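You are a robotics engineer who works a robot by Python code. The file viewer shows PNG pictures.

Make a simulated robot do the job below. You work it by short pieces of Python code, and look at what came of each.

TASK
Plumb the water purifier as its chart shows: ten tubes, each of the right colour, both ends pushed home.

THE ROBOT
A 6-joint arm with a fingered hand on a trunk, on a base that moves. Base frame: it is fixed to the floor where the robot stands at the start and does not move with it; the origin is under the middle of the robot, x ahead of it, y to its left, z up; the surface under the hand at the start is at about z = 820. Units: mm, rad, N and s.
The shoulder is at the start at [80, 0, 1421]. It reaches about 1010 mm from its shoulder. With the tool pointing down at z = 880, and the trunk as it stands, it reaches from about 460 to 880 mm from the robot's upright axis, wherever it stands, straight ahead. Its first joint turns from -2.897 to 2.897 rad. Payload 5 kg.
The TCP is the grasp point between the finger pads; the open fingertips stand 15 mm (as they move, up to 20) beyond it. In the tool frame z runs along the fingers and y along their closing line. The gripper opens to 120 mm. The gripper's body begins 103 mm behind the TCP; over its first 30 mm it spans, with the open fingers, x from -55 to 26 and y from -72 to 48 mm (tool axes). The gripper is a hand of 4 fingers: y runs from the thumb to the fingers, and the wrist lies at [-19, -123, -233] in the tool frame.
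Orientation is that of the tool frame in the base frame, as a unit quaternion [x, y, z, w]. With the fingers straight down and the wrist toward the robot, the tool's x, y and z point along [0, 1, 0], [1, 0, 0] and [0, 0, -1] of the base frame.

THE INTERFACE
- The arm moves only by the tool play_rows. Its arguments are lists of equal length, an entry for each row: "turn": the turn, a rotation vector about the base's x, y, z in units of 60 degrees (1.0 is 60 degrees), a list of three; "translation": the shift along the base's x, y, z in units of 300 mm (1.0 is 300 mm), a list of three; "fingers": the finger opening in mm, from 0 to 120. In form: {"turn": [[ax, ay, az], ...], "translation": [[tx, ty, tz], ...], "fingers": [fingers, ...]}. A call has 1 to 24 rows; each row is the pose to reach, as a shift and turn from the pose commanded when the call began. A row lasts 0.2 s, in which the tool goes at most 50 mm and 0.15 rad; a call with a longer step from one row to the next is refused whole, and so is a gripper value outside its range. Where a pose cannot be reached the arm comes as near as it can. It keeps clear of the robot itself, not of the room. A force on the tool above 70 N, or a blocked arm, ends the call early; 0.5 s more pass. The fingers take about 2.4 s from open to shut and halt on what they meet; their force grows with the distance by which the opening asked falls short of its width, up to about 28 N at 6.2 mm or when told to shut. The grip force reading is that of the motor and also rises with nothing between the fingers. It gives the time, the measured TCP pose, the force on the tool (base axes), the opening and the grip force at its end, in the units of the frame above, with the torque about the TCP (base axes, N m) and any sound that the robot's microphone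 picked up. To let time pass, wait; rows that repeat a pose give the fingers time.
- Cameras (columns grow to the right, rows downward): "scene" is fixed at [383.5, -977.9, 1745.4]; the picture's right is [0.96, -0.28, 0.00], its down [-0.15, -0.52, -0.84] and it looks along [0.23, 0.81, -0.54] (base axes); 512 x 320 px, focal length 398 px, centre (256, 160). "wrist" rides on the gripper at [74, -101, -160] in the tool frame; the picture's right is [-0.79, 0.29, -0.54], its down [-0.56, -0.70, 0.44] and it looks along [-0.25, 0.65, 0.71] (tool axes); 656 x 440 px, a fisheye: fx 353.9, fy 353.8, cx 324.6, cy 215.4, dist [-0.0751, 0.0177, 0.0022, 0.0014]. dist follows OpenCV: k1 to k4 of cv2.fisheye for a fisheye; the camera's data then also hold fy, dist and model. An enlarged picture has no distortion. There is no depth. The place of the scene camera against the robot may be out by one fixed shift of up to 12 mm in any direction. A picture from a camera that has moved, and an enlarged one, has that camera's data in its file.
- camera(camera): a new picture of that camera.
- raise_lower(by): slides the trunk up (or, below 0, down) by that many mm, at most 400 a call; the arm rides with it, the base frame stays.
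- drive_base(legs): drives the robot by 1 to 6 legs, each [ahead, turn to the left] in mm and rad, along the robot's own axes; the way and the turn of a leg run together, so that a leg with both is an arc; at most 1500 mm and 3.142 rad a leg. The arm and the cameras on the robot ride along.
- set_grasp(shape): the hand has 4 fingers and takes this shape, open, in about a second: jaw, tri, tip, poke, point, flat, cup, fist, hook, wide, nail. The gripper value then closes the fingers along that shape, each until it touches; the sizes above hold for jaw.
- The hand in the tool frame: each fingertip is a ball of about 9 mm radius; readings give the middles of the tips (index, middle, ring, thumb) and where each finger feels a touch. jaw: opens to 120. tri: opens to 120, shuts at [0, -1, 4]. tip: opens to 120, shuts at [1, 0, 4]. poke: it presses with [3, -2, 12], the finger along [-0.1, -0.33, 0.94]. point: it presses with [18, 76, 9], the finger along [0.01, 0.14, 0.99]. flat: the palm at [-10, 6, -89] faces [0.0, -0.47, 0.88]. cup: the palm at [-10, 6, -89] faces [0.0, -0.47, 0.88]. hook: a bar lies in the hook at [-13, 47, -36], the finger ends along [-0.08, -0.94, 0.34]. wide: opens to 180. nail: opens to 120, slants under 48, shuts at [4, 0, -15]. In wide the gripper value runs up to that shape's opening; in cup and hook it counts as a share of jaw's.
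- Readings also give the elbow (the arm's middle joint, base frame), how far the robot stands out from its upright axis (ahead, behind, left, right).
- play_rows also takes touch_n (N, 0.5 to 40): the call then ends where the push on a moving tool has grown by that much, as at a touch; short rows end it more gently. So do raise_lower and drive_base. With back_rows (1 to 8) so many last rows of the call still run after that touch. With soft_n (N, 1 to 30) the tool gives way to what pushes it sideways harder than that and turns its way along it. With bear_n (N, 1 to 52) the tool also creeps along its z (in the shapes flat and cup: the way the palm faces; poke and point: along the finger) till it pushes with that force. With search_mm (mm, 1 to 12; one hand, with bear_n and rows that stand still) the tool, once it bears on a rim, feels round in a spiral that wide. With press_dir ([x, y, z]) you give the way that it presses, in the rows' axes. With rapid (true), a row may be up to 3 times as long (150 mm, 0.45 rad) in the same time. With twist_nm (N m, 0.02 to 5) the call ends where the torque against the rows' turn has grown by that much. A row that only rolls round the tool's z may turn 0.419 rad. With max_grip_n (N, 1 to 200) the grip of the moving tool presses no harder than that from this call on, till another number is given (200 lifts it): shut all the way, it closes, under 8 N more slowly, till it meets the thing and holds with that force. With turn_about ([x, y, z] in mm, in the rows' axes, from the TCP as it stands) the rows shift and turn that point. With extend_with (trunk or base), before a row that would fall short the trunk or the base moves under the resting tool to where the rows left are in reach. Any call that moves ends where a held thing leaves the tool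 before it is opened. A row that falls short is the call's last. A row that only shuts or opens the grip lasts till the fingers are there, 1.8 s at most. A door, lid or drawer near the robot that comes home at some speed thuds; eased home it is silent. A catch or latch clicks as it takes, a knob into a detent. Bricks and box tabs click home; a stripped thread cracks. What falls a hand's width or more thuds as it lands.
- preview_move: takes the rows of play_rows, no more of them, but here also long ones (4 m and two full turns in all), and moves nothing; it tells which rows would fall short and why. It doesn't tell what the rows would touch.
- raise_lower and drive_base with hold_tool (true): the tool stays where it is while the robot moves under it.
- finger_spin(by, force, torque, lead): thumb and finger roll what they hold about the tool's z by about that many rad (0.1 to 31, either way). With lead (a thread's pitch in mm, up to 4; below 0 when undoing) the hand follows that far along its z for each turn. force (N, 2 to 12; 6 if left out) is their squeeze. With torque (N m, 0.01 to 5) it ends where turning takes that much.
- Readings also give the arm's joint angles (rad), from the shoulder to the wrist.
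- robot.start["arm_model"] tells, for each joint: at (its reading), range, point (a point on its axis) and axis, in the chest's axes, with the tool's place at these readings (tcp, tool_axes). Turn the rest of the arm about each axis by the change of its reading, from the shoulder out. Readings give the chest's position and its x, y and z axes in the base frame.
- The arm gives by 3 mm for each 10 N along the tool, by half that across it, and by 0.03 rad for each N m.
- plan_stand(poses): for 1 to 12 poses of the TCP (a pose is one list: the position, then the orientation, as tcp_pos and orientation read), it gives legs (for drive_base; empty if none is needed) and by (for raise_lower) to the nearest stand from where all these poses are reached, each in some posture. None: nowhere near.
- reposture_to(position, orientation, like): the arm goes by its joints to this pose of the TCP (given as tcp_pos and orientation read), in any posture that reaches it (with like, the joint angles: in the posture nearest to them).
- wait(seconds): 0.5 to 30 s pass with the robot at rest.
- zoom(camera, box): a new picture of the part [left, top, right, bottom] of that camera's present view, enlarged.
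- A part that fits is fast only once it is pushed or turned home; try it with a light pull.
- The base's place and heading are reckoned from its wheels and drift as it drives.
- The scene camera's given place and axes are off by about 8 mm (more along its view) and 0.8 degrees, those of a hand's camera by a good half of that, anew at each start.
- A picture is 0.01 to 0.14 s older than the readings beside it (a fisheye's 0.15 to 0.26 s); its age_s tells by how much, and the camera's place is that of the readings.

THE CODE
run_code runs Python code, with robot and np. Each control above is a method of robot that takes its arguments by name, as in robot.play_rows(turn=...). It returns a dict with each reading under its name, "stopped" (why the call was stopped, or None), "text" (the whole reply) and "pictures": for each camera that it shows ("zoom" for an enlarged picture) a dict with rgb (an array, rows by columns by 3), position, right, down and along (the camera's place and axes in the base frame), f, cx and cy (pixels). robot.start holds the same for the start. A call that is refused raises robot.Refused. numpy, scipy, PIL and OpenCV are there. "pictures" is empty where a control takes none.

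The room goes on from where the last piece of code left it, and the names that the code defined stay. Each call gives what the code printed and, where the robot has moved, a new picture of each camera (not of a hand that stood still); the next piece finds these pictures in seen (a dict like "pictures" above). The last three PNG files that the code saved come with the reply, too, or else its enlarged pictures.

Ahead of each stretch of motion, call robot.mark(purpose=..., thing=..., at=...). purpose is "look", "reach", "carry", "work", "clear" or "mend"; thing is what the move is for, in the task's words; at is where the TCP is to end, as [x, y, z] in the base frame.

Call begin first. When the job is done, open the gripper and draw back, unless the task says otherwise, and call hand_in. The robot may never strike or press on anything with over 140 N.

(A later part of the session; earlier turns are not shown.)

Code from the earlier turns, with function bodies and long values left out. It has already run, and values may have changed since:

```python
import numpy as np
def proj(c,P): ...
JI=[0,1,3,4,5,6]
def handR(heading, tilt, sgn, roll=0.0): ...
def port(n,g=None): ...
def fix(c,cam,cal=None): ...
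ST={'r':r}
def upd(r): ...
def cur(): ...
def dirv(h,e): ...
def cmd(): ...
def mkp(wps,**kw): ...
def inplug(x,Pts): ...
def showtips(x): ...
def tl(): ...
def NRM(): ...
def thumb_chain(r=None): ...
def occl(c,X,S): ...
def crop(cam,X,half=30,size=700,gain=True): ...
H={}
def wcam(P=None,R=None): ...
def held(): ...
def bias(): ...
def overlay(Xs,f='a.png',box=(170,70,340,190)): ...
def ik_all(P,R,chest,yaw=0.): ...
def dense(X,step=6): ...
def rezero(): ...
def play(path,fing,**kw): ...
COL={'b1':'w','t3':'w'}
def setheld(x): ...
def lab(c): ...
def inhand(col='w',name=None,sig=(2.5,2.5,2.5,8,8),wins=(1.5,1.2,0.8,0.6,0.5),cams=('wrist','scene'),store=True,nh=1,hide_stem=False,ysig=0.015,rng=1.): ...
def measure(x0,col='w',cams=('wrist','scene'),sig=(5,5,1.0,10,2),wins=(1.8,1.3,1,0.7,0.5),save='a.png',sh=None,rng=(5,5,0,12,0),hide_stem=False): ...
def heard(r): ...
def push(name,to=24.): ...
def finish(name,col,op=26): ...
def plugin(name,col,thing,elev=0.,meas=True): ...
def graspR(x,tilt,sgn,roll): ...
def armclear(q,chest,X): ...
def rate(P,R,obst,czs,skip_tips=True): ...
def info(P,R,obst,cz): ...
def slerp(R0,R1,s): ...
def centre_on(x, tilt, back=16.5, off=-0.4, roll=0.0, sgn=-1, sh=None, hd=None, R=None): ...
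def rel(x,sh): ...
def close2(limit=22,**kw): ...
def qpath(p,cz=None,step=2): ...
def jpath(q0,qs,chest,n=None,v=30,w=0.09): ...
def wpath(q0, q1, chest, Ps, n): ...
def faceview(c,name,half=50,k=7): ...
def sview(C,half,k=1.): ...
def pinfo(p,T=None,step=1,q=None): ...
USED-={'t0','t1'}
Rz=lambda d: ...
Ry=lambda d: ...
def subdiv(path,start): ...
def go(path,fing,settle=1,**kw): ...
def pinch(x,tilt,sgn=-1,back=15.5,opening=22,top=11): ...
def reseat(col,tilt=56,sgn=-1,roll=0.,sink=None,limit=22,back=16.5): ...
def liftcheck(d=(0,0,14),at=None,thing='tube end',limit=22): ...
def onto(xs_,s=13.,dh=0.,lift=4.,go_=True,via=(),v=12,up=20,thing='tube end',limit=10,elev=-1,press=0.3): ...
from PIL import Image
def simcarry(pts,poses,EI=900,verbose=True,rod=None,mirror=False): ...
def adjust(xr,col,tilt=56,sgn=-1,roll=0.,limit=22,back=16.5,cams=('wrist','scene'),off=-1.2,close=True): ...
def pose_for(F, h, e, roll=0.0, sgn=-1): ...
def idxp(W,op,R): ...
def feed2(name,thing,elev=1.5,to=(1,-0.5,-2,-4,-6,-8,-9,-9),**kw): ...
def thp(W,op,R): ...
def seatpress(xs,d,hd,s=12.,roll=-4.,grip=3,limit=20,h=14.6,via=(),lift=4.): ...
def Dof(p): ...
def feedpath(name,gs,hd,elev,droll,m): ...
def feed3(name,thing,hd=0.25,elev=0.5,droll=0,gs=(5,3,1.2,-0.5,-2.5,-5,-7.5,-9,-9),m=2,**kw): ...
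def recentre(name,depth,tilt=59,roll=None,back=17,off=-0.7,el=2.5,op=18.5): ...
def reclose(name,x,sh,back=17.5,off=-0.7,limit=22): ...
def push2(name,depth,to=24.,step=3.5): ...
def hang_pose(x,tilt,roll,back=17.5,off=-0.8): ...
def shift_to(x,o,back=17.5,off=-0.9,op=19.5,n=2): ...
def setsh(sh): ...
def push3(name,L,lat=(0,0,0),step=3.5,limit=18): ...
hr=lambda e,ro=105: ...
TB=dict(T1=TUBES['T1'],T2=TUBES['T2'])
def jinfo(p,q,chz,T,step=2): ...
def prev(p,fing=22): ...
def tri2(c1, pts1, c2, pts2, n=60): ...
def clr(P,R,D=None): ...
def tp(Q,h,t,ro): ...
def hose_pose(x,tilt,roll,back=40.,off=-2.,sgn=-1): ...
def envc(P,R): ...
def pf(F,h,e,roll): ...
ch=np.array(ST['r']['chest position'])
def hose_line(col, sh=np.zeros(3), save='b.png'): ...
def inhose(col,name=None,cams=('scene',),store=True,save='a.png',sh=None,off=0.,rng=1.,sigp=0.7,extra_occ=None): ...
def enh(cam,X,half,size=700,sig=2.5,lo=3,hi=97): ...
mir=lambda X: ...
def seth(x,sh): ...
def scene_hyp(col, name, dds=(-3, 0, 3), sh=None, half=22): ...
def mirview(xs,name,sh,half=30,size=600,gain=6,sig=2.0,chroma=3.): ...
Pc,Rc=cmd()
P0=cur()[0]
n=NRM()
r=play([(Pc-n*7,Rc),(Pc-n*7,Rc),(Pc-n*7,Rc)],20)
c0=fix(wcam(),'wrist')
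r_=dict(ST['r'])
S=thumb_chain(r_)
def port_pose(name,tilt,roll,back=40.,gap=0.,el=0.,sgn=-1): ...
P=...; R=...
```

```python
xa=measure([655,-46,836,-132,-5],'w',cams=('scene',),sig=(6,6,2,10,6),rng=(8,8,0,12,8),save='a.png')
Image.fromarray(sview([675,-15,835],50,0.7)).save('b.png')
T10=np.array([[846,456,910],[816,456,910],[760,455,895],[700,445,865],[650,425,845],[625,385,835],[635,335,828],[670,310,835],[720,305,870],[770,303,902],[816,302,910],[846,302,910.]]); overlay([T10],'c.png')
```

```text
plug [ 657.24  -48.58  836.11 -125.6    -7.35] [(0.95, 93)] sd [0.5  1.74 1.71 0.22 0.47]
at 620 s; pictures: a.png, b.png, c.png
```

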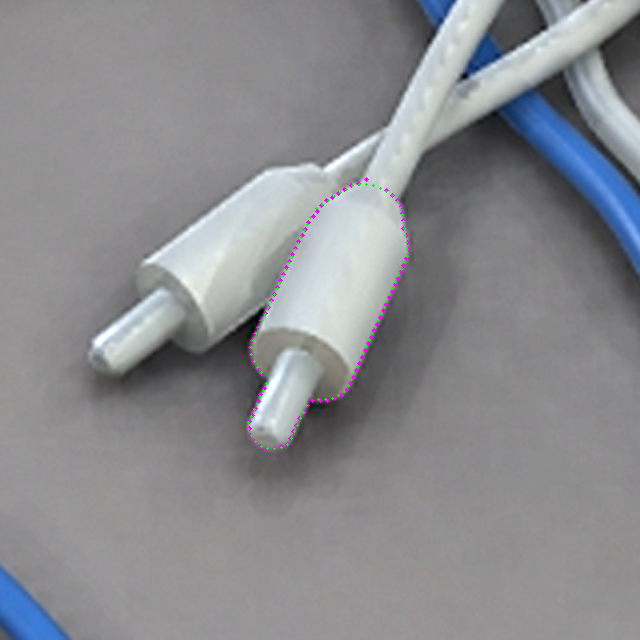

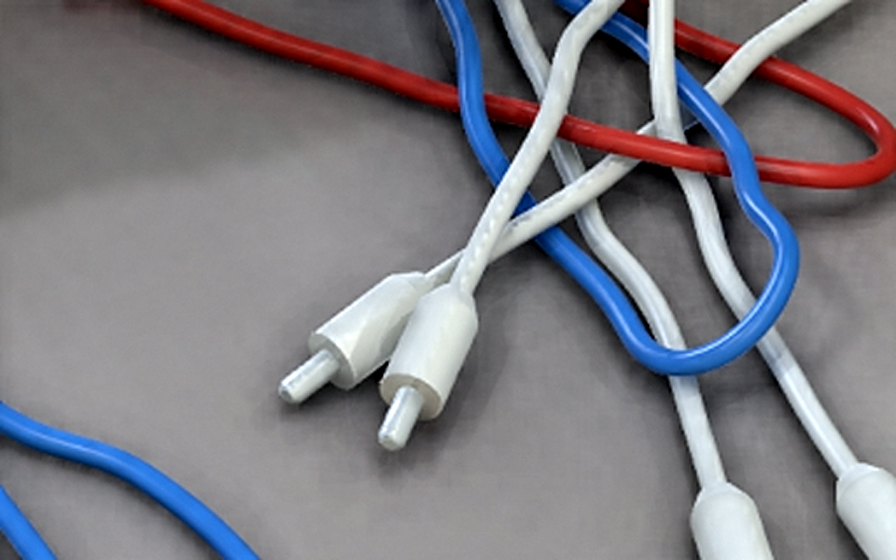

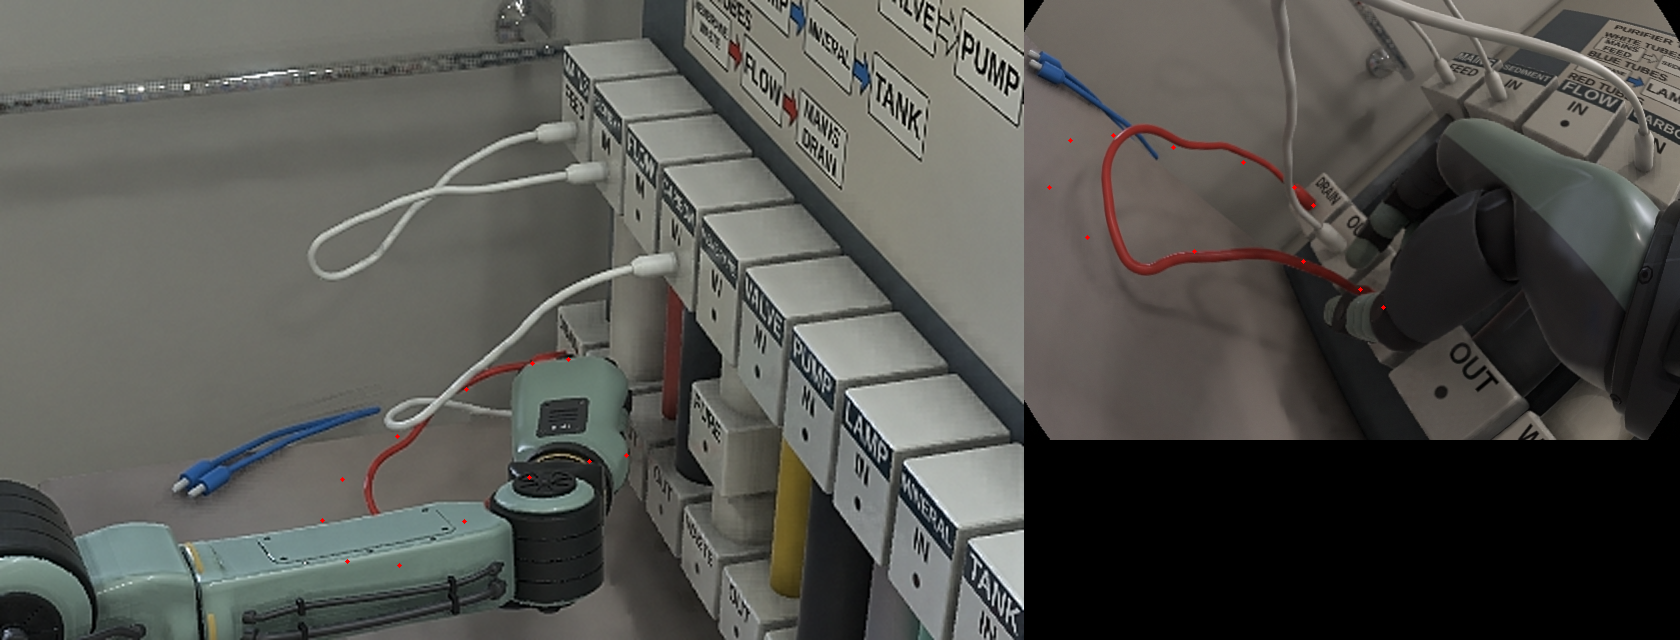

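```python
T10=np.array([[846,456,910],[816,456,910],[765,452,897],[715,440,868],[680,420,850],[665,385,838],[675,340,830],[695,315,835],[735,308,872],[775,303,902],[816,302,910],[846,302,910.]]); TB['T10']=T10; DT={n:dense(X) for n,X in TB.items()}
P,R,up=hose_pose(xa,54,-22,39,-1.5); print(P,[q[JI] for q in ik_all(P,R,ch)],Dof([(P,R)]),clr(P,R))
Pc,Rc=cmd()
W=[(Pc-Rc[:,2]*22-[4,0,0],Rc,0.5),(np.array([745,205,915.]),handR(-15,32,-1,36)),(np.array([700,80,915.]),handR(-60,42,-1,10)),(np.array([680,5,890.]),handR(-112,46,-1,-15)),(P+up*24,R,0.8)]
pm=mkp(W,v=42,w=0.143); pinfo(pm,TB,1); print(Dof(pm))
```

```text
[681.67 -15.52 842.97] [array([-0.21,  0.8 ,  0.78, -0.73, -1.74,  0.3 ]), array([-0.21,  0.8 ,  0.78,  2.41,  1.74, -2.84])] 720.0642557308163 [183, 33, 126]
0  [799. 295. 917.] [-0.1   0.7   0.86  1.35 -1.05 -1.66] arm 92 env 14 T2 17 T10 8
1  [790. 282. 924.] [-0.09  0.64  1.    1.31 -1.06 -1.59] arm 108 env 25 T2 6 T10 16
2  [774. 257. 924.] [-0.07  0.52  1.2   1.23 -1.03 -1.54] arm 137 env 44 T2 5 T10 29
3  [757. 226. 919.] [-0.05  0.4   1.39  1.15 -0.97 -1.53] arm 122 env 66 T2 18
4  [744. 200. 916.] [-0.05  0.31  1.54  1.03 -0.91 -1.47] arm 117 env 73 
5  [736. 181. 915.] [-0.07  0.25  1.65  0.83 -0.87 -1.31] arm 123 env 73 
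6  [730. 164. 915.] [-0.1   0.22  1.74  0.59 -0.85 -1.12] arm 132 env 74 
7  [724. 146. 915.] [-0.14  0.19  1.81  0.35 -0.86 -0.94] arm 139 env 75 
8  [717. 128. 915.] [-0.18  0.18  1.85  0.12 -0.89 -0.77] arm 146 env 76 
9  [711. 111. 915.] [-0.22  0.18  1.88 -0.09 -0.95 -0.63] arm 150 env 78 
10  [705.  93. 915.] [-0.26  0.19  1.88 -0.29 -1.02 -0.5 ] arm 153 env 79 
11  [700.  79. 914.] [-0.3   0.21  1.86 -0.44 -1.11 -0.4 ] arm 153 env 79 
12  [697.  67. 911.] [-0.32  0.26  1.81 -0.55 -1.22 -0.31] arm 152 env 77 
13  [694.  57. 907.] [-0.34  0.32  1.74 -0.63 -1.33 -0.24] arm 153 env 75 
14  [691.  47. 904.] [-0.34  0.38  1.66 -0.7  -1.44 -0.17] arm 152 env 71 
15  [688.  36. 900.] [-0.34  0.44  1.57 -0.75 -1.53 -0.11] arm 153 env 66 
16  [686.  26. 897.] [-0.33  0.5   1.46 -0.79 -1.62 -0.04] arm 157 env 61 
17  [683.  16. 894.] [-0.31  0.57  1.34 -0.81 -1.7   0.02] arm 154 env 57 
18  [682.   5. 888.] [-0.29  0.64  1.2  -0.82 -1.75  0.09] arm 124 env 50 
19  [683.  -8. 878.] [-0.25  0.72  1.04 -0.79 -1.78  0.16] arm 94 env 40 T2 29
20  [686. -19. 869.] [-0.22  0.78  0.9  -0.75 -1.78  0.23] arm 72 env 29 
21  [687. -23. 865.] [-0.2   0.81  0.83 -0.74 -1.77  0.25] arm 64 env 25 
715.1413725324524
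at 620 s; pictures: none, as the robot has not moved
```

```python
r=play(pm[:3],20); print(r['stopped'],r['wrist_force'])
robot.mark(purpose='reach',thing='white tube end (CARBON OUT to VALVE IN)',at=P.round().tolist())
r=go(pm[3:],15); tl(); print(r['stopped'],r['wrist_force'],bias())
xw=measure(xa,'w',sig=(3,3,2,6,4),rng=(4,4,3,4,3),save='b.png'); o=rel(xw,H['sh'])
Image.fromarray(np.hstack([crop('wrist',xa[:3]-39*dirv(xa[3],xa[4]),35),crop('scene',port('b2')-[15,0,0],35)])).save('a.png')
```

```text
None [-0.4, 0.7, -0.3]
   idx [2.1, 15.9, 4.4] thb [0.2, -17.9, 3.9] touch None None gap 14.1 grip 0.0
None [-0.1, -1.4, 0.7] [0.7  0.81 0.39]
plug [ 657.09  -49.13  836.66 -125.52   -7.37] [(0.15, 65), (0.96, 92)] sd [0.06 0.17 0.2  0.21 0.43]
  tips: 40.6 behind, 0.1 to +y, 22.1 above; tilt 54 yaw -0
at 626 s; pictures: scene, wrist, b.png, a.png
```

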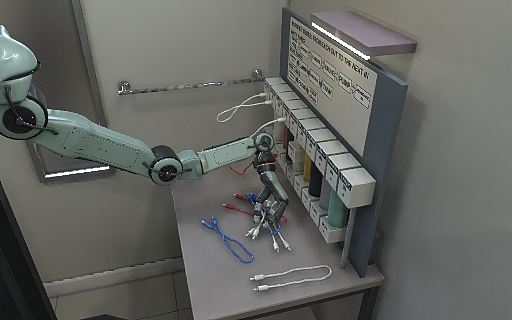

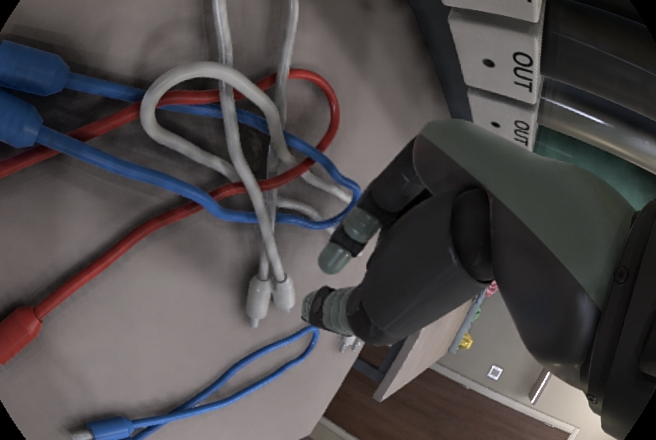

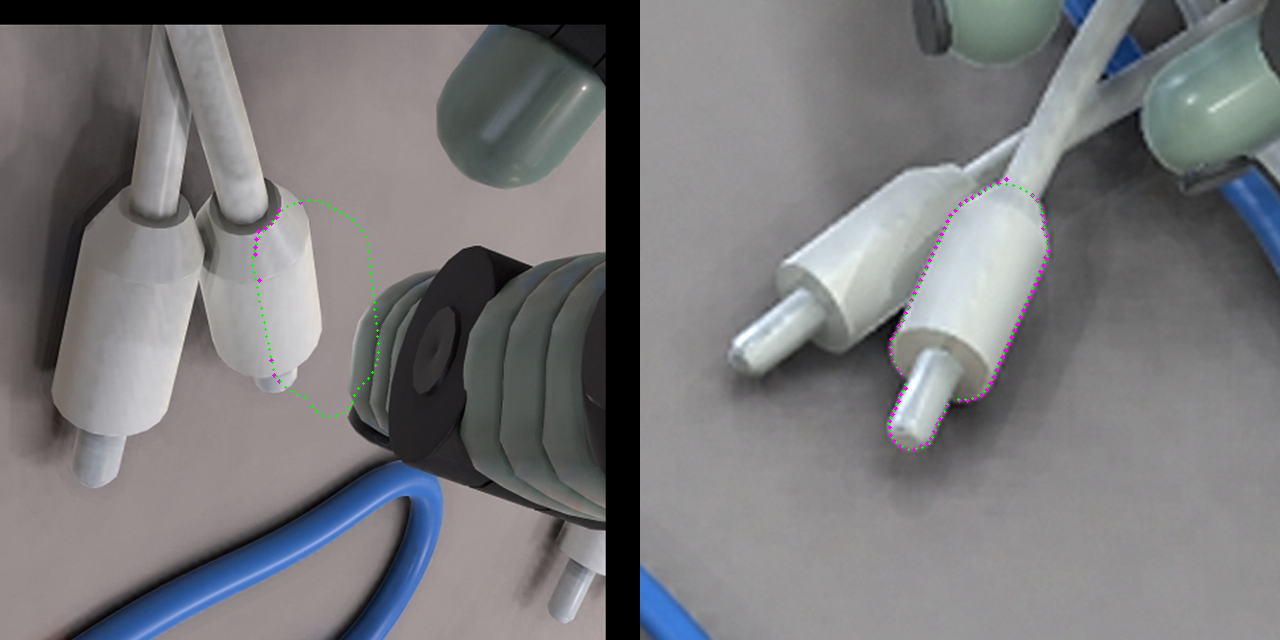

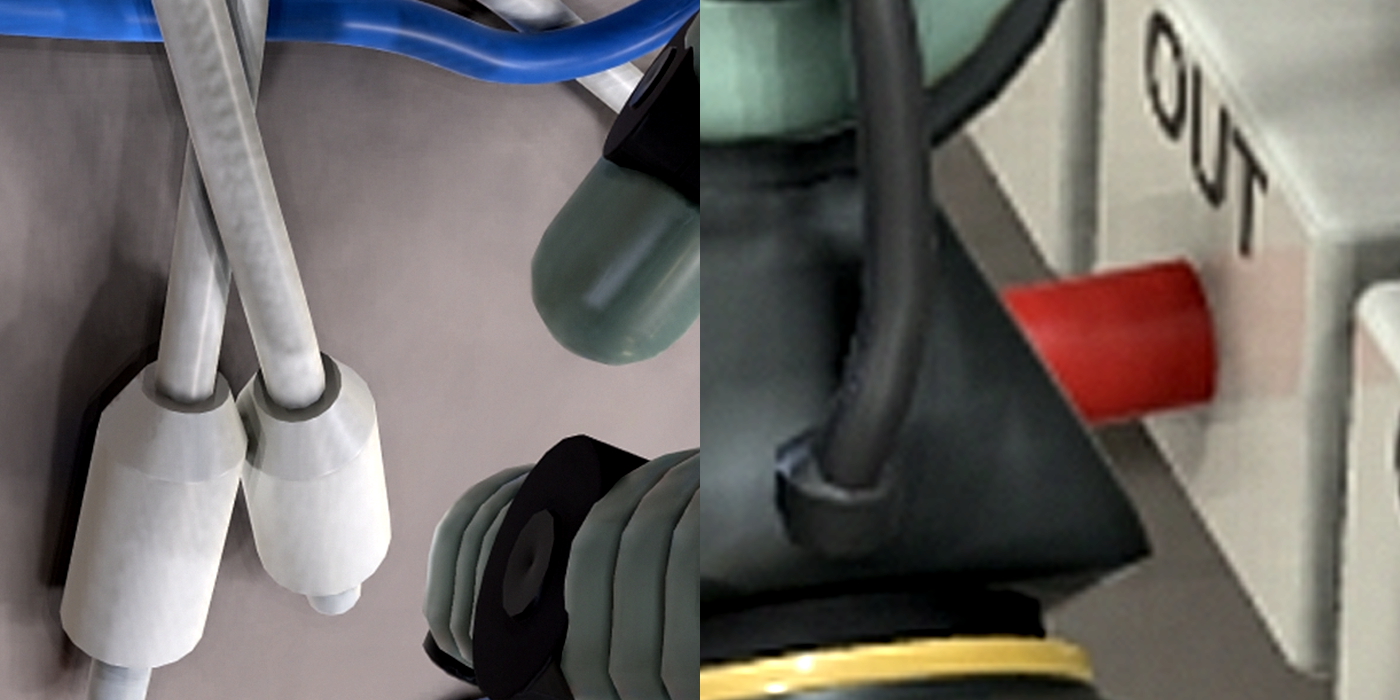

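```python
xa=measure([660,-36.5,828,-126,-7],'w',sig=(3,3,2,6,4),rng=(4,4,3,4,3),save='b.png'); o=rel(xa,H['sh'])
xa1=measure([645,-18,828,-152,-3],'w',sig=(3,3,2,6,4),rng=(6,6,3,8,4),save='a.png')
for s in (30,40,50,60,70): print(s,inplug(xa,xa1[:3]-s*dirv(xa1[3],xa1[4]))[0])
```

```text
plug [ 659.13  -41.77  829.33 -125.92   -8.11] [(0.38, 85), (0.98, 94)] sd [0.05 0.08 0.08 0.16 0.28]
  tips: 34.8 behind, -0.5 to +y, 30.2 above; tilt 55 yaw -0
plug [ 644.55  -23.24  826.1  -151.03   -6.79] [(0.89, 104), (0.54, 101)] sd [0.07 0.05 0.05 0.16 0.16]
30 [-33.13 -10.03  -4.4 ]
40 [-42.2   -5.82  -4.5 ]
50 [-51.27  -1.6   -4.6 ]
60 [-60.34   2.61  -4.7 ]
70 [-69.4    6.82  -4.79]
at 626 s; pictures: b.png, a.png
```

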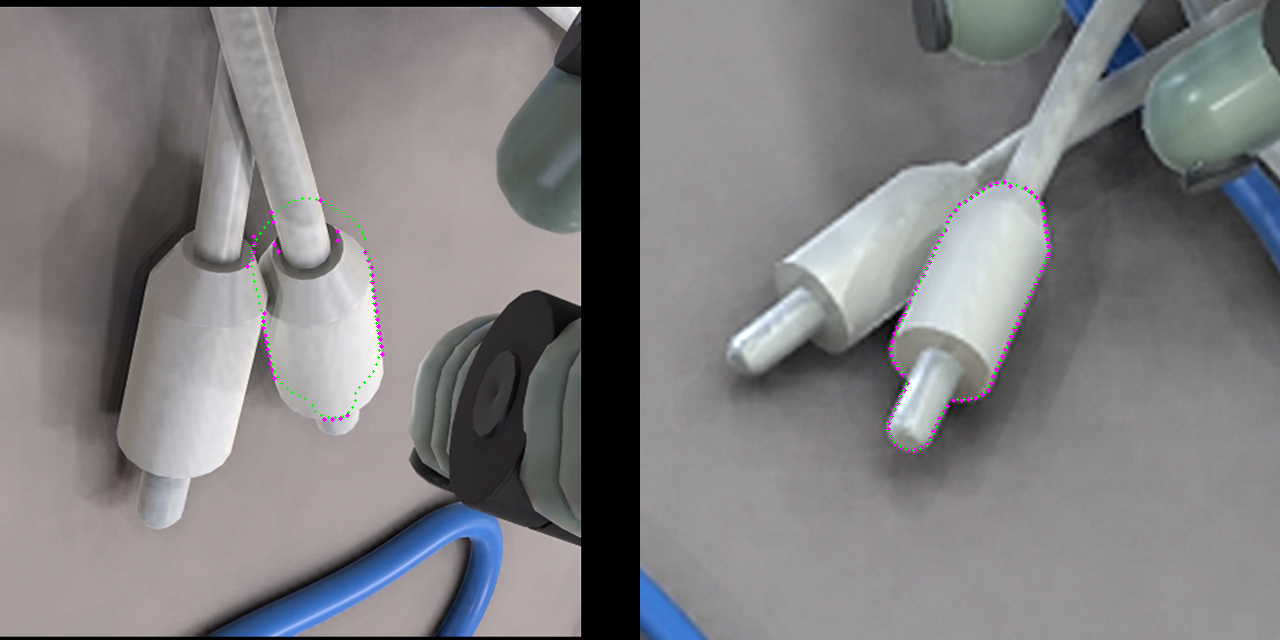

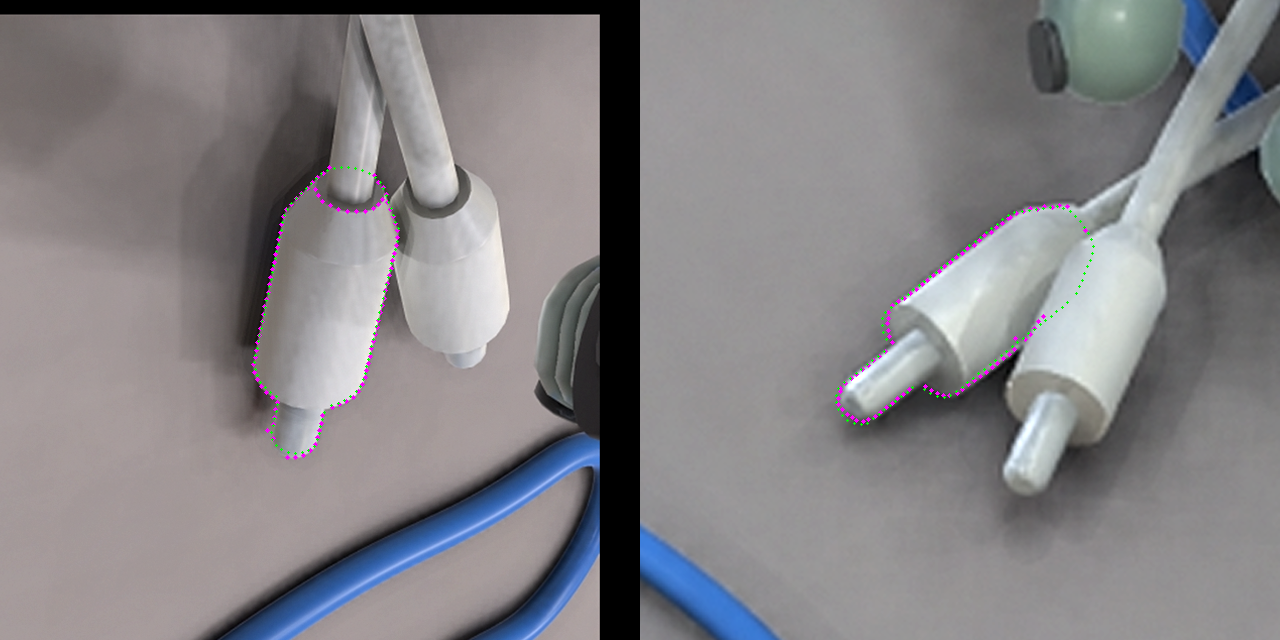

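```python
xa=measure([657,-41,828,-126,-8],'w',cams=('wrist',),sig=(3,3,0.7,6,4),rng=(3,3,1,4,3),save='b.png')
P,R,up=hose_pose(xa,54,-15,44,0.3); P=P-bias(); print(Dof([(P,R)]))
r=play([(P+up*h,R) for h in (22,14,8,4,1.5,0,0)],[15,15,14,14,13,13,13],touch_n=2.5); print(r['stopped'],r['wrist_force']); showtips(xa); tl()
Image.fromarray(np.hstack([crop('wrist',xa[:3]-39*dirv(xa[3],xa[4]),35),crop('scene',xa[:3]-30*dirv(xa[3],xa[4]),35)])).save('a.png')
```

```text
plug [ 656.26  -45.84  828.5  -125.99   -7.99] [(0.84, 85)] sd [0.27 1.02 0.64 0.24 0.25]
713.4211611629208
None [-0.5, -0.3, -0.8]
  tips (fwd,left,up) [-45.05  15.19  -3.43 -43.97 -15.96   7.41] touch [None, None]
   idx [2.1, 15.9, 4.4] thb [-0.4, -17.0, 3.9] touch None None gap 13.2 grip 0.2
at 628 s; pictures: scene, wrist, b.png, a.png
```

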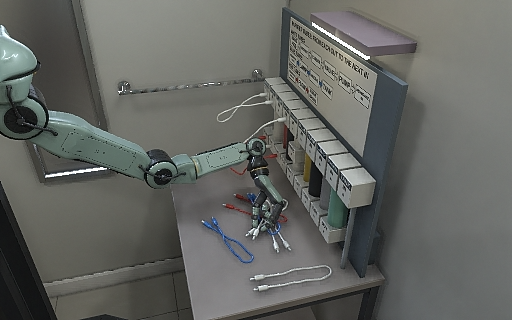

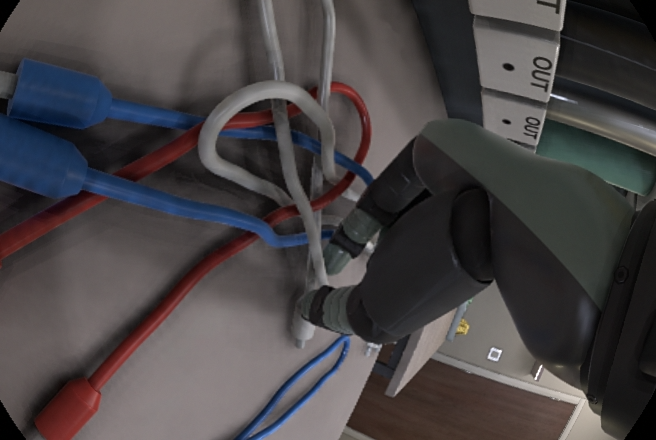

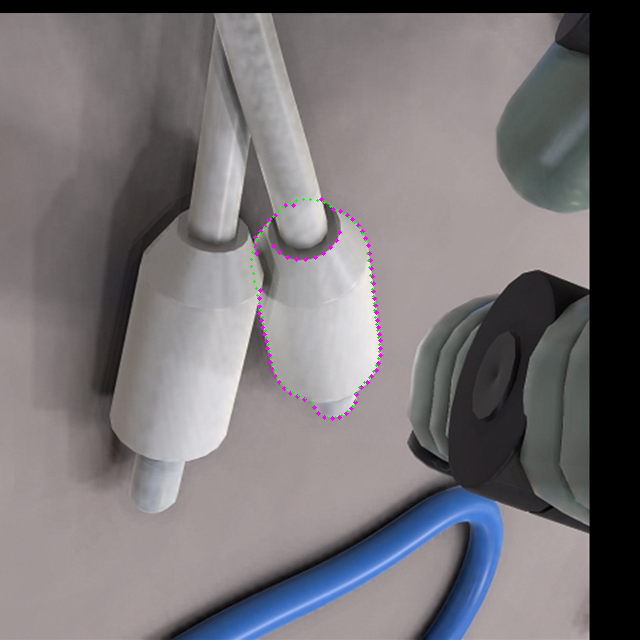

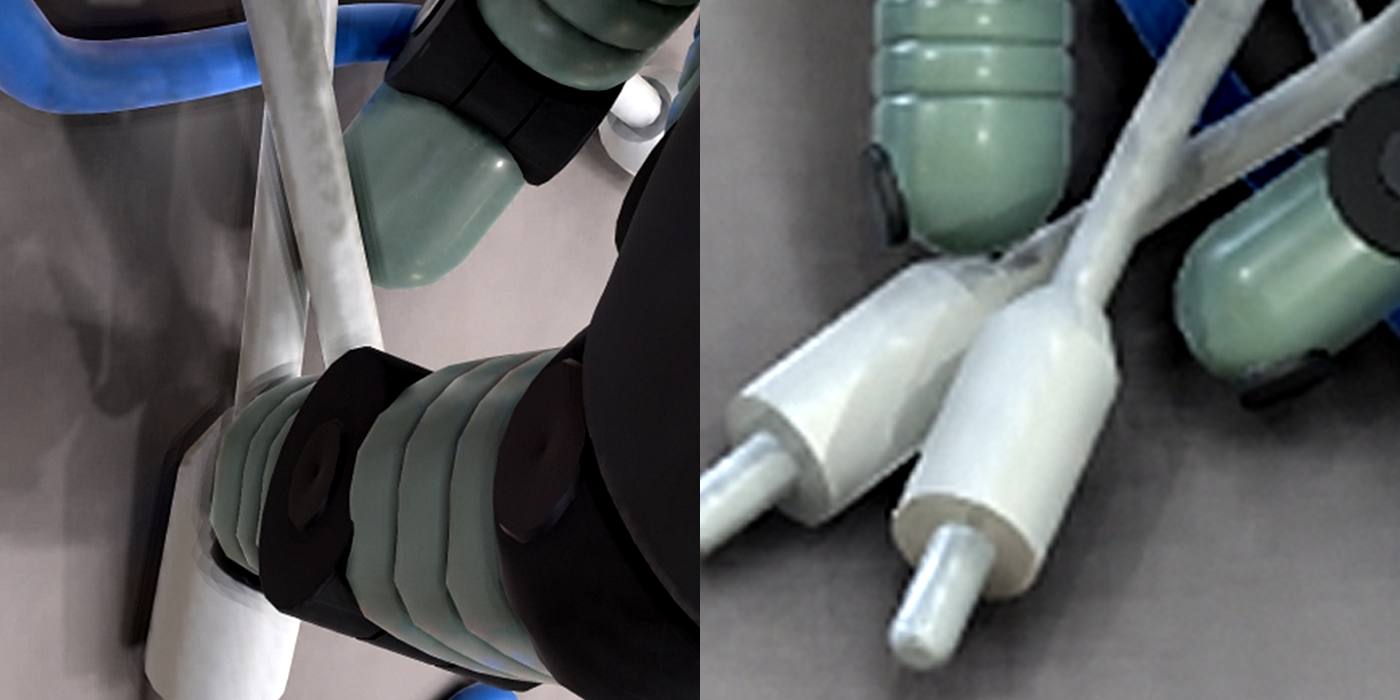

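```python
Pc,Rc=cmd(); r=play([(Pc-up*1.0,Rc)]*2,[12,0],max_grip_n=12); tl()
xa=np.array([657.3,-43.5,828.6,-126,-8]); setheld(xa)
robot.mark(purpose='carry',thing='white tube end to VALVE IN',at=[800,71,1112])
Pc,Rc=cmd(); r=play([(Pc+[0,0,h],Rc) for h in (4,12,22,30,30)],0,max_grip_n=12); tl(); print(r['wrist_force'])
Image.fromarray(np.hstack([crop('wrist',cur()[0],45),crop('scene',cur()[0]-[10,15,10],50)])).save('a.png')
```

```text
idx [2.6, 8.5, 5.7] thb [-1.1, -12.4, 5.2] touch [5.5, 13.8, 15.7] None gap 0.1 grip 11.5
   idx [3.1, 10.1, 5.8] thb [-0.4, -10.8, 5.6] touch None None gap 0.1 grip 8.0
[0.1, -0.4, 0.1]
at 631 s; pictures: scene, wrist, a.png
```

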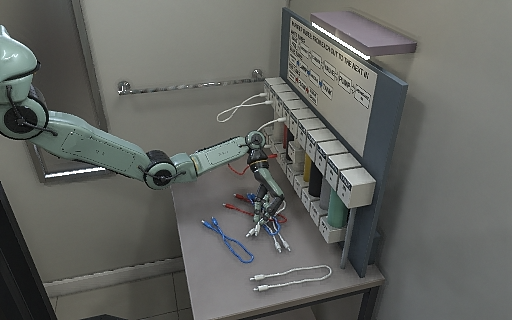

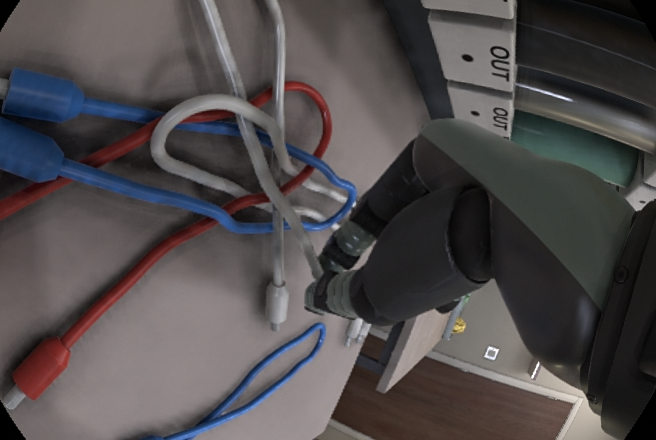

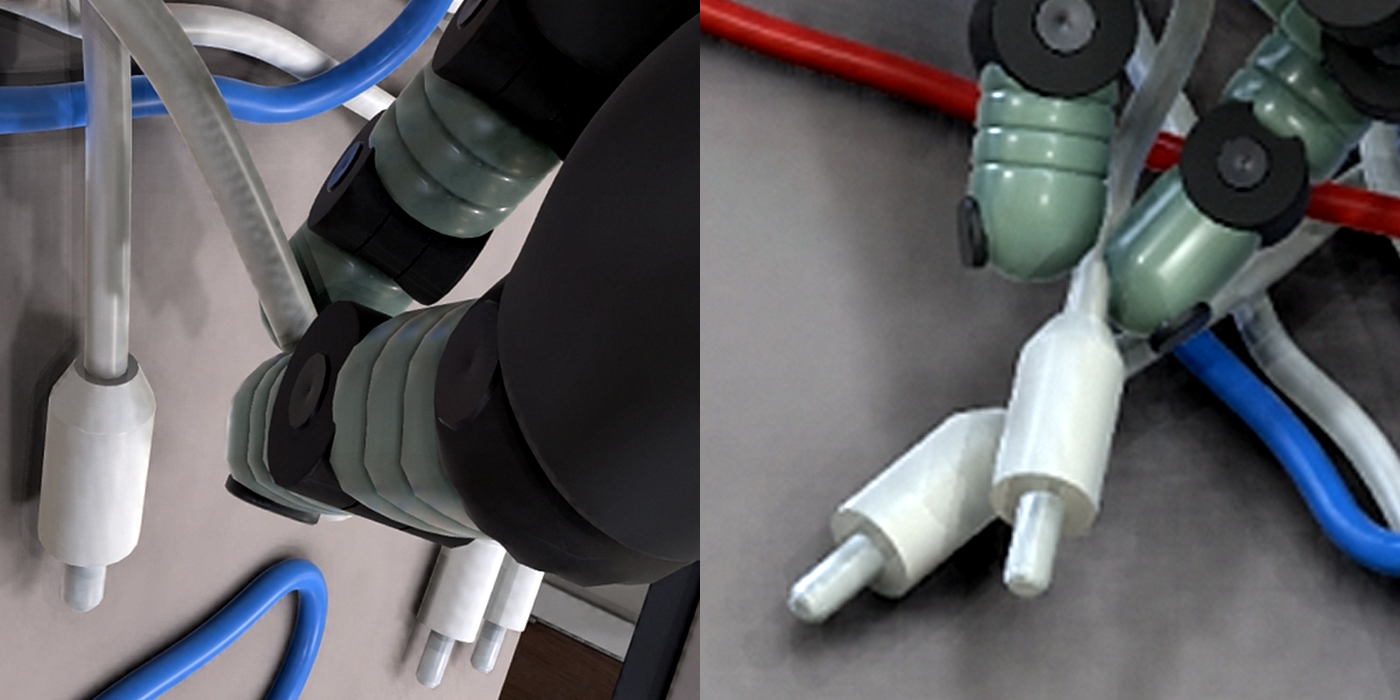

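```python
W=[pf([690,-45,930],-105,0,-18),pf([735,-20,1030],-70,12,-35),pf([775,20,1130],-40,22,-50)]
p=mkp(W,v=42,w=0.14); pinfo(p,TB,2); print(Dof(p))
r=go(p,0,settle=0,max_grip_n=12); tl(); print(r['stopped'],r['wrist_force'],heard(r))
Image.fromarray(sview([720,40,950],200,0.75)).save('a.png')
```

```text
0  [685.  -9. 873.] [-0.25  0.74  0.96 -0.82 -1.78  0.28] arm 88 env 36 T2 19
2  [697.  -6. 912.] [-0.28  0.72  1.09 -0.88 -1.76  0.01] arm 102 env 60 T2 22
4  [707.   2. 952.] [-0.32  0.7   1.21 -0.92 -1.72 -0.28] arm 119 env 57 
6  [715.  12. 987.] [-0.35  0.68  1.31 -0.93 -1.7  -0.58] arm 136 env 57 
8  [ 723.   22. 1024.] [-0.37  0.67  1.41 -0.92 -1.67 -0.88] arm 156 env 61 
10  [ 734.   35. 1068.] [-0.4   0.65  1.52 -0.93 -1.62 -1.17] arm 181 env 59 
12  [ 743.   47. 1108.] [-0.42  0.64  1.62 -0.91 -1.57 -1.44] arm 180 env 57 
13  [ 745.   49. 1114.] [-0.42  0.64  1.64 -0.9  -1.56 -1.48] arm 180 env 57 
698.8045182825169
   idx [6.7, 7.6, 6.2] thb [3.2, -10.3, 5.3] touch None None gap 0.1 grip 12.3
None [0.5, -0.1, -1.4] []
at 634 s; pictures: scene, wrist, a.png
```

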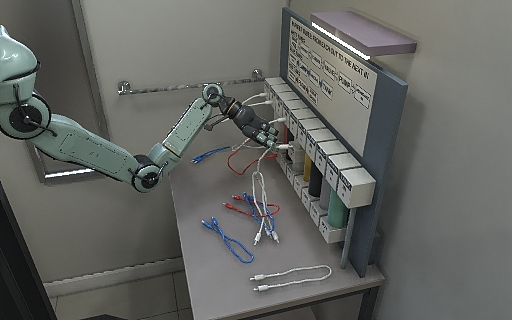

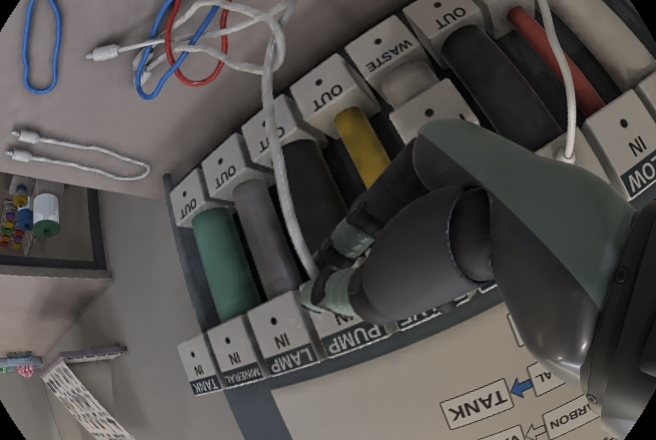

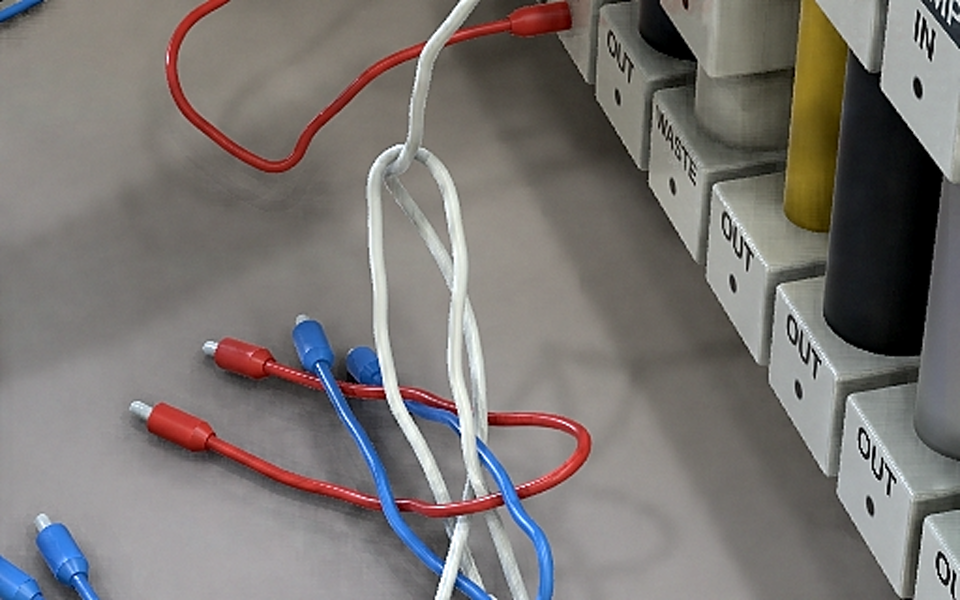

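```python
W=[pf([770,50,1230],-30,28,-60),pf([765,70,1320],-22,32,-65)]
p=mkp(W,v=32,w=0.14); pinfo(p,TB,3); print(Dof(p))
r=go(p,0,settle=0,max_grip_n=12); tl(); print(r['stopped'],r['wrist_force'],heard(r))
Image.fromarray(sview([700,30,950],250,0.75)).save('a.png')
```

```text
0  [ 744.   51. 1123.] [-0.43  0.64  1.64 -0.91 -1.56 -1.51] arm 181 env 58 
3  [ 738.   71. 1204.] [-0.48  0.7   1.72 -0.99 -1.58 -1.75] arm 193 env 78 
6  [ 732.   86. 1287.] [-0.51  0.78  1.8  -1.   -1.58 -1.97] arm 212 env 122 
7  [ 731.   88. 1296.] [-0.51  0.79  1.81 -1.   -1.58 -1.99] arm 214 env 128 
567.096842972349
   idx [6.7, 7.6, 6.2] thb [3.2, -10.3, 5.3] touch None None gap 0.1 grip 11.7
None [-0.5, 0.2, -1.2] []
at 637 s; pictures: scene, wrist, a.png
```

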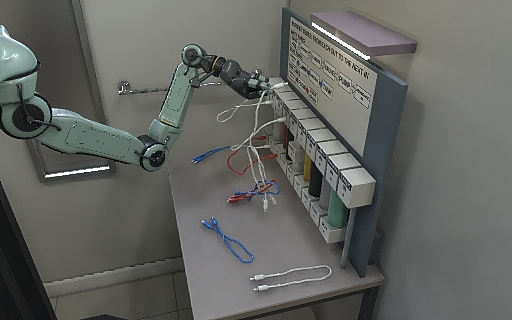

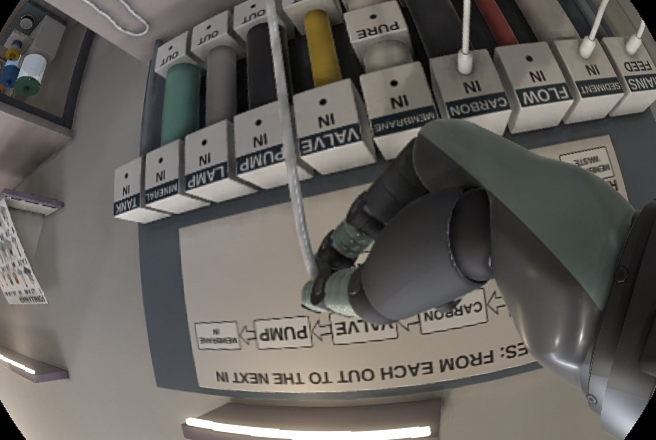

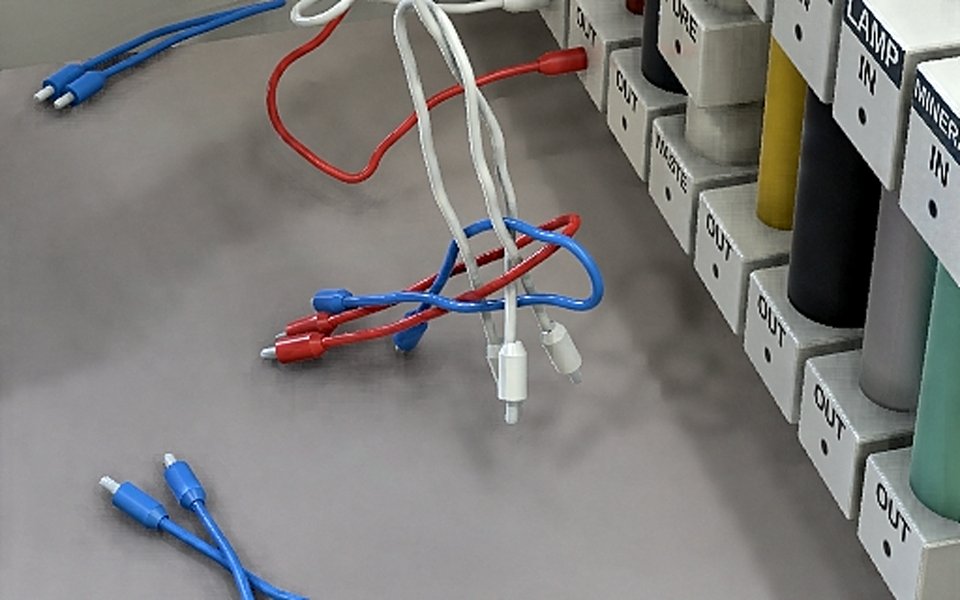

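```python
Image.fromarray(sview([715,50,905],90,0.9)).save('a.png'); Image.fromarray(sview([690,85,1100],90,0.6)).save('b.png')
```

```text
at 638 s; pictures: a.png, b.png
```

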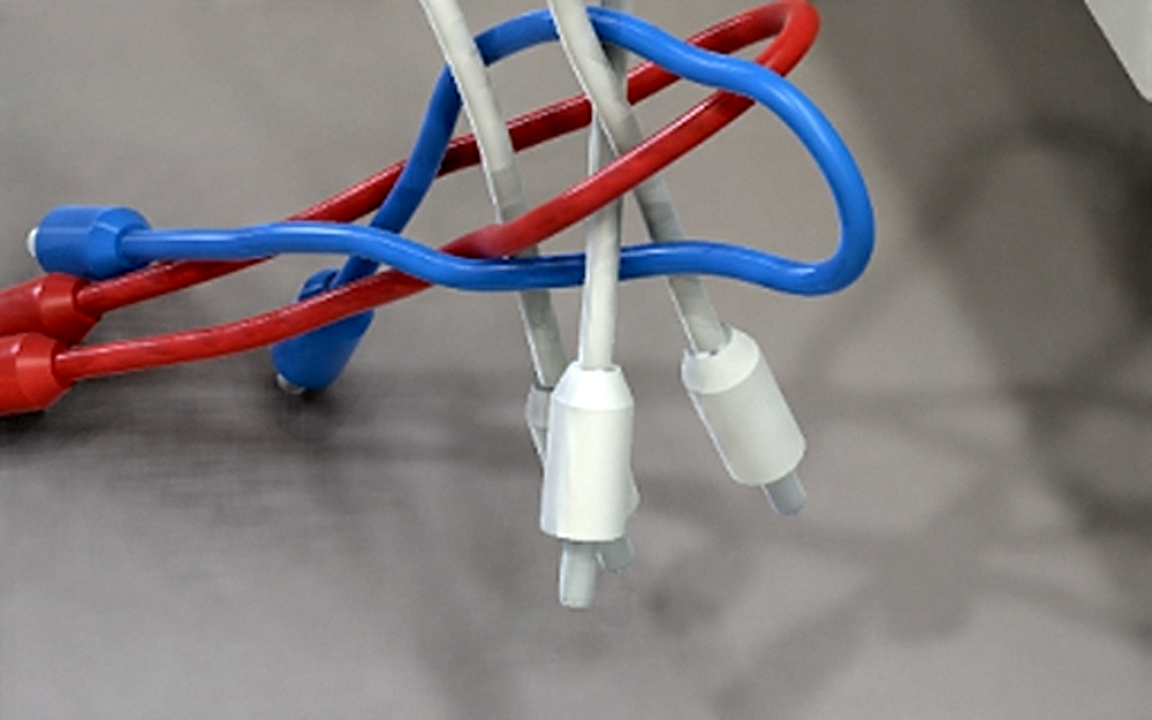

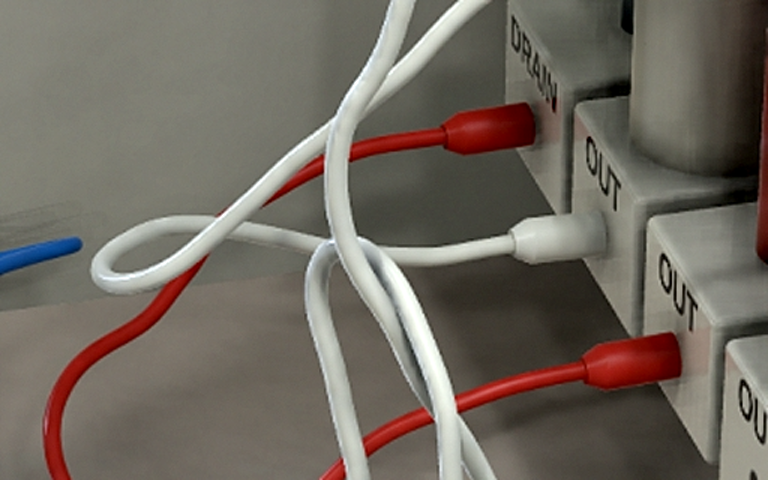

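```python
Pc,Rc=cmd(); robot.mark(purpose='work',thing='white tube, shaken free of the heap',at=(Pc+[0,0,35]).round().tolist())
r=play([(Pc+[0,0,h],Rc) for h in (-45,45,-45,45,-45,35,35)],0,max_grip_n=14,rapid=True); tl(); print(r['stopped'],r['wrist_force'],heard(r),r['time'])
r=upd(robot.wait(seconds=0.8)); print(heard(r))
Image.fromarray(sview([700,30,950],250,0.75)).save('a.png')
```

```text
idx [4.3, 10.8, 6.8] thb [0.4, -9.2, 5.5] touch None None gap 0.1 grip 13.8
None [-0.3, 0.8, -0.5] [] 640.2
[]
at 641 s; pictures: scene, wrist, a.png
```

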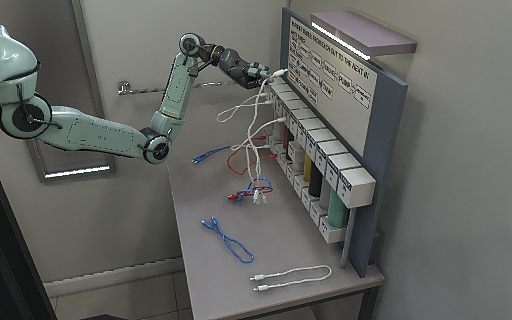

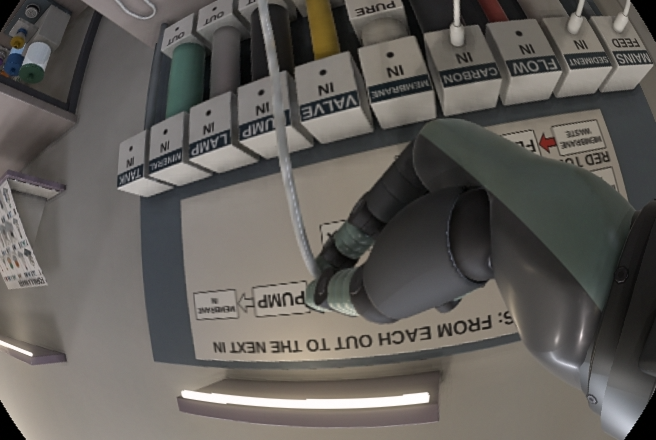

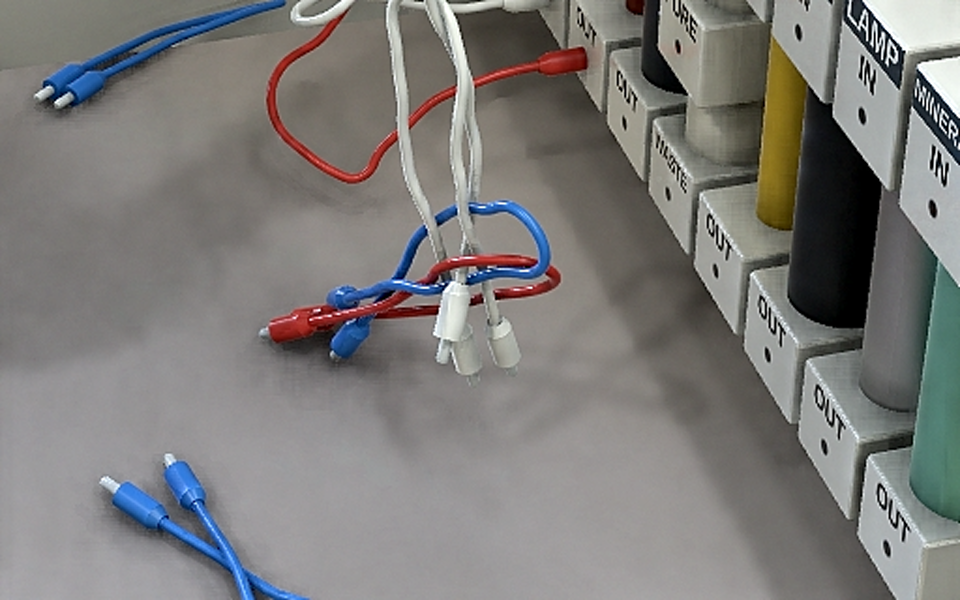

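```python
Image.fromarray(sview([690,50,920],75,0.9)).save('a.png'); print(cur()[0],ST['r']['joint angles'])
```

```text
[ 729.    85.8 1332.2] [-0.515, 0.859, 0.0, 1.805, -1.011, -1.625, -2.046]
at 641 s; pictures: a.png
```

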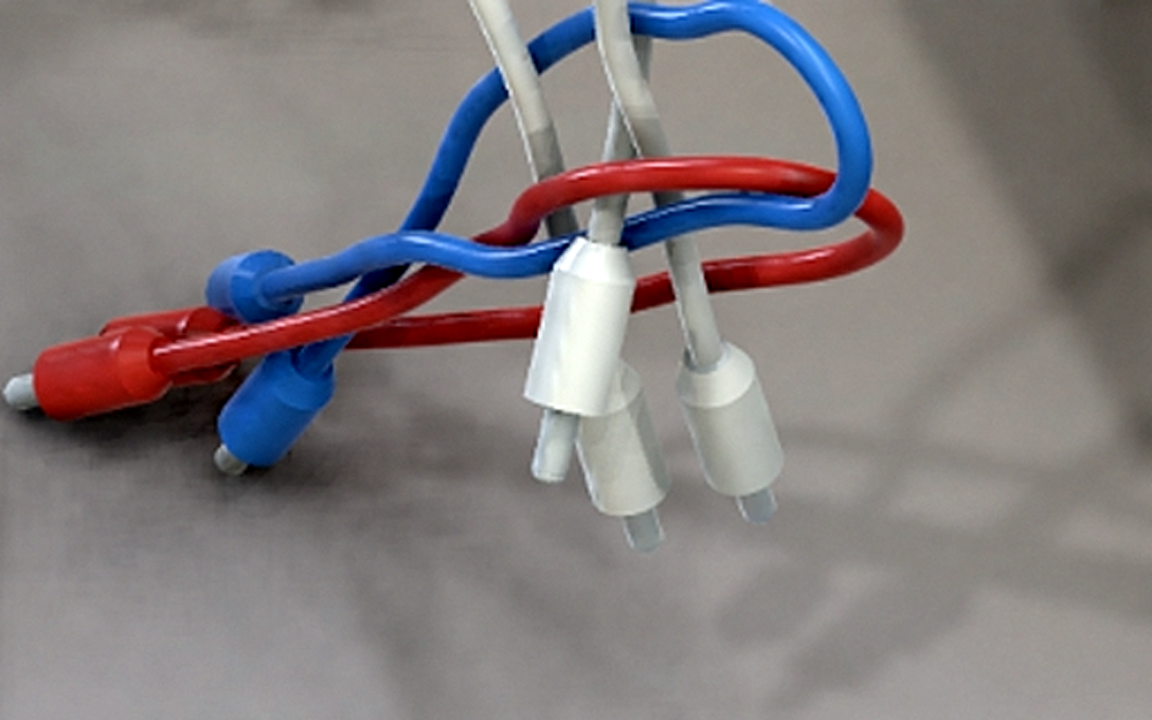

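```python
Pc,Rc=cmd()
r=play([(Pc+[0,0,h],Rc) for h in (-75,50,-75,50,-75,30,30)],0,max_grip_n=16,rapid=True); tl(); print(r['stopped'],r['wrist_force'],heard(r),r['time'])
r=upd(robot.wait(seconds=0.8)); print(heard(r))
Image.fromarray(sview([700,30,950],250,0.75)).save('a.png')
```

```text
idx [2.2, 10.3, 5.7] thb [-0.6, -8.2, 3.9] touch None None gap 0.1 grip 15.8
None [-0.7, 0.1, -1.4] [] 643.6
[]
at 644 s; pictures: scene, wrist, a.png
```

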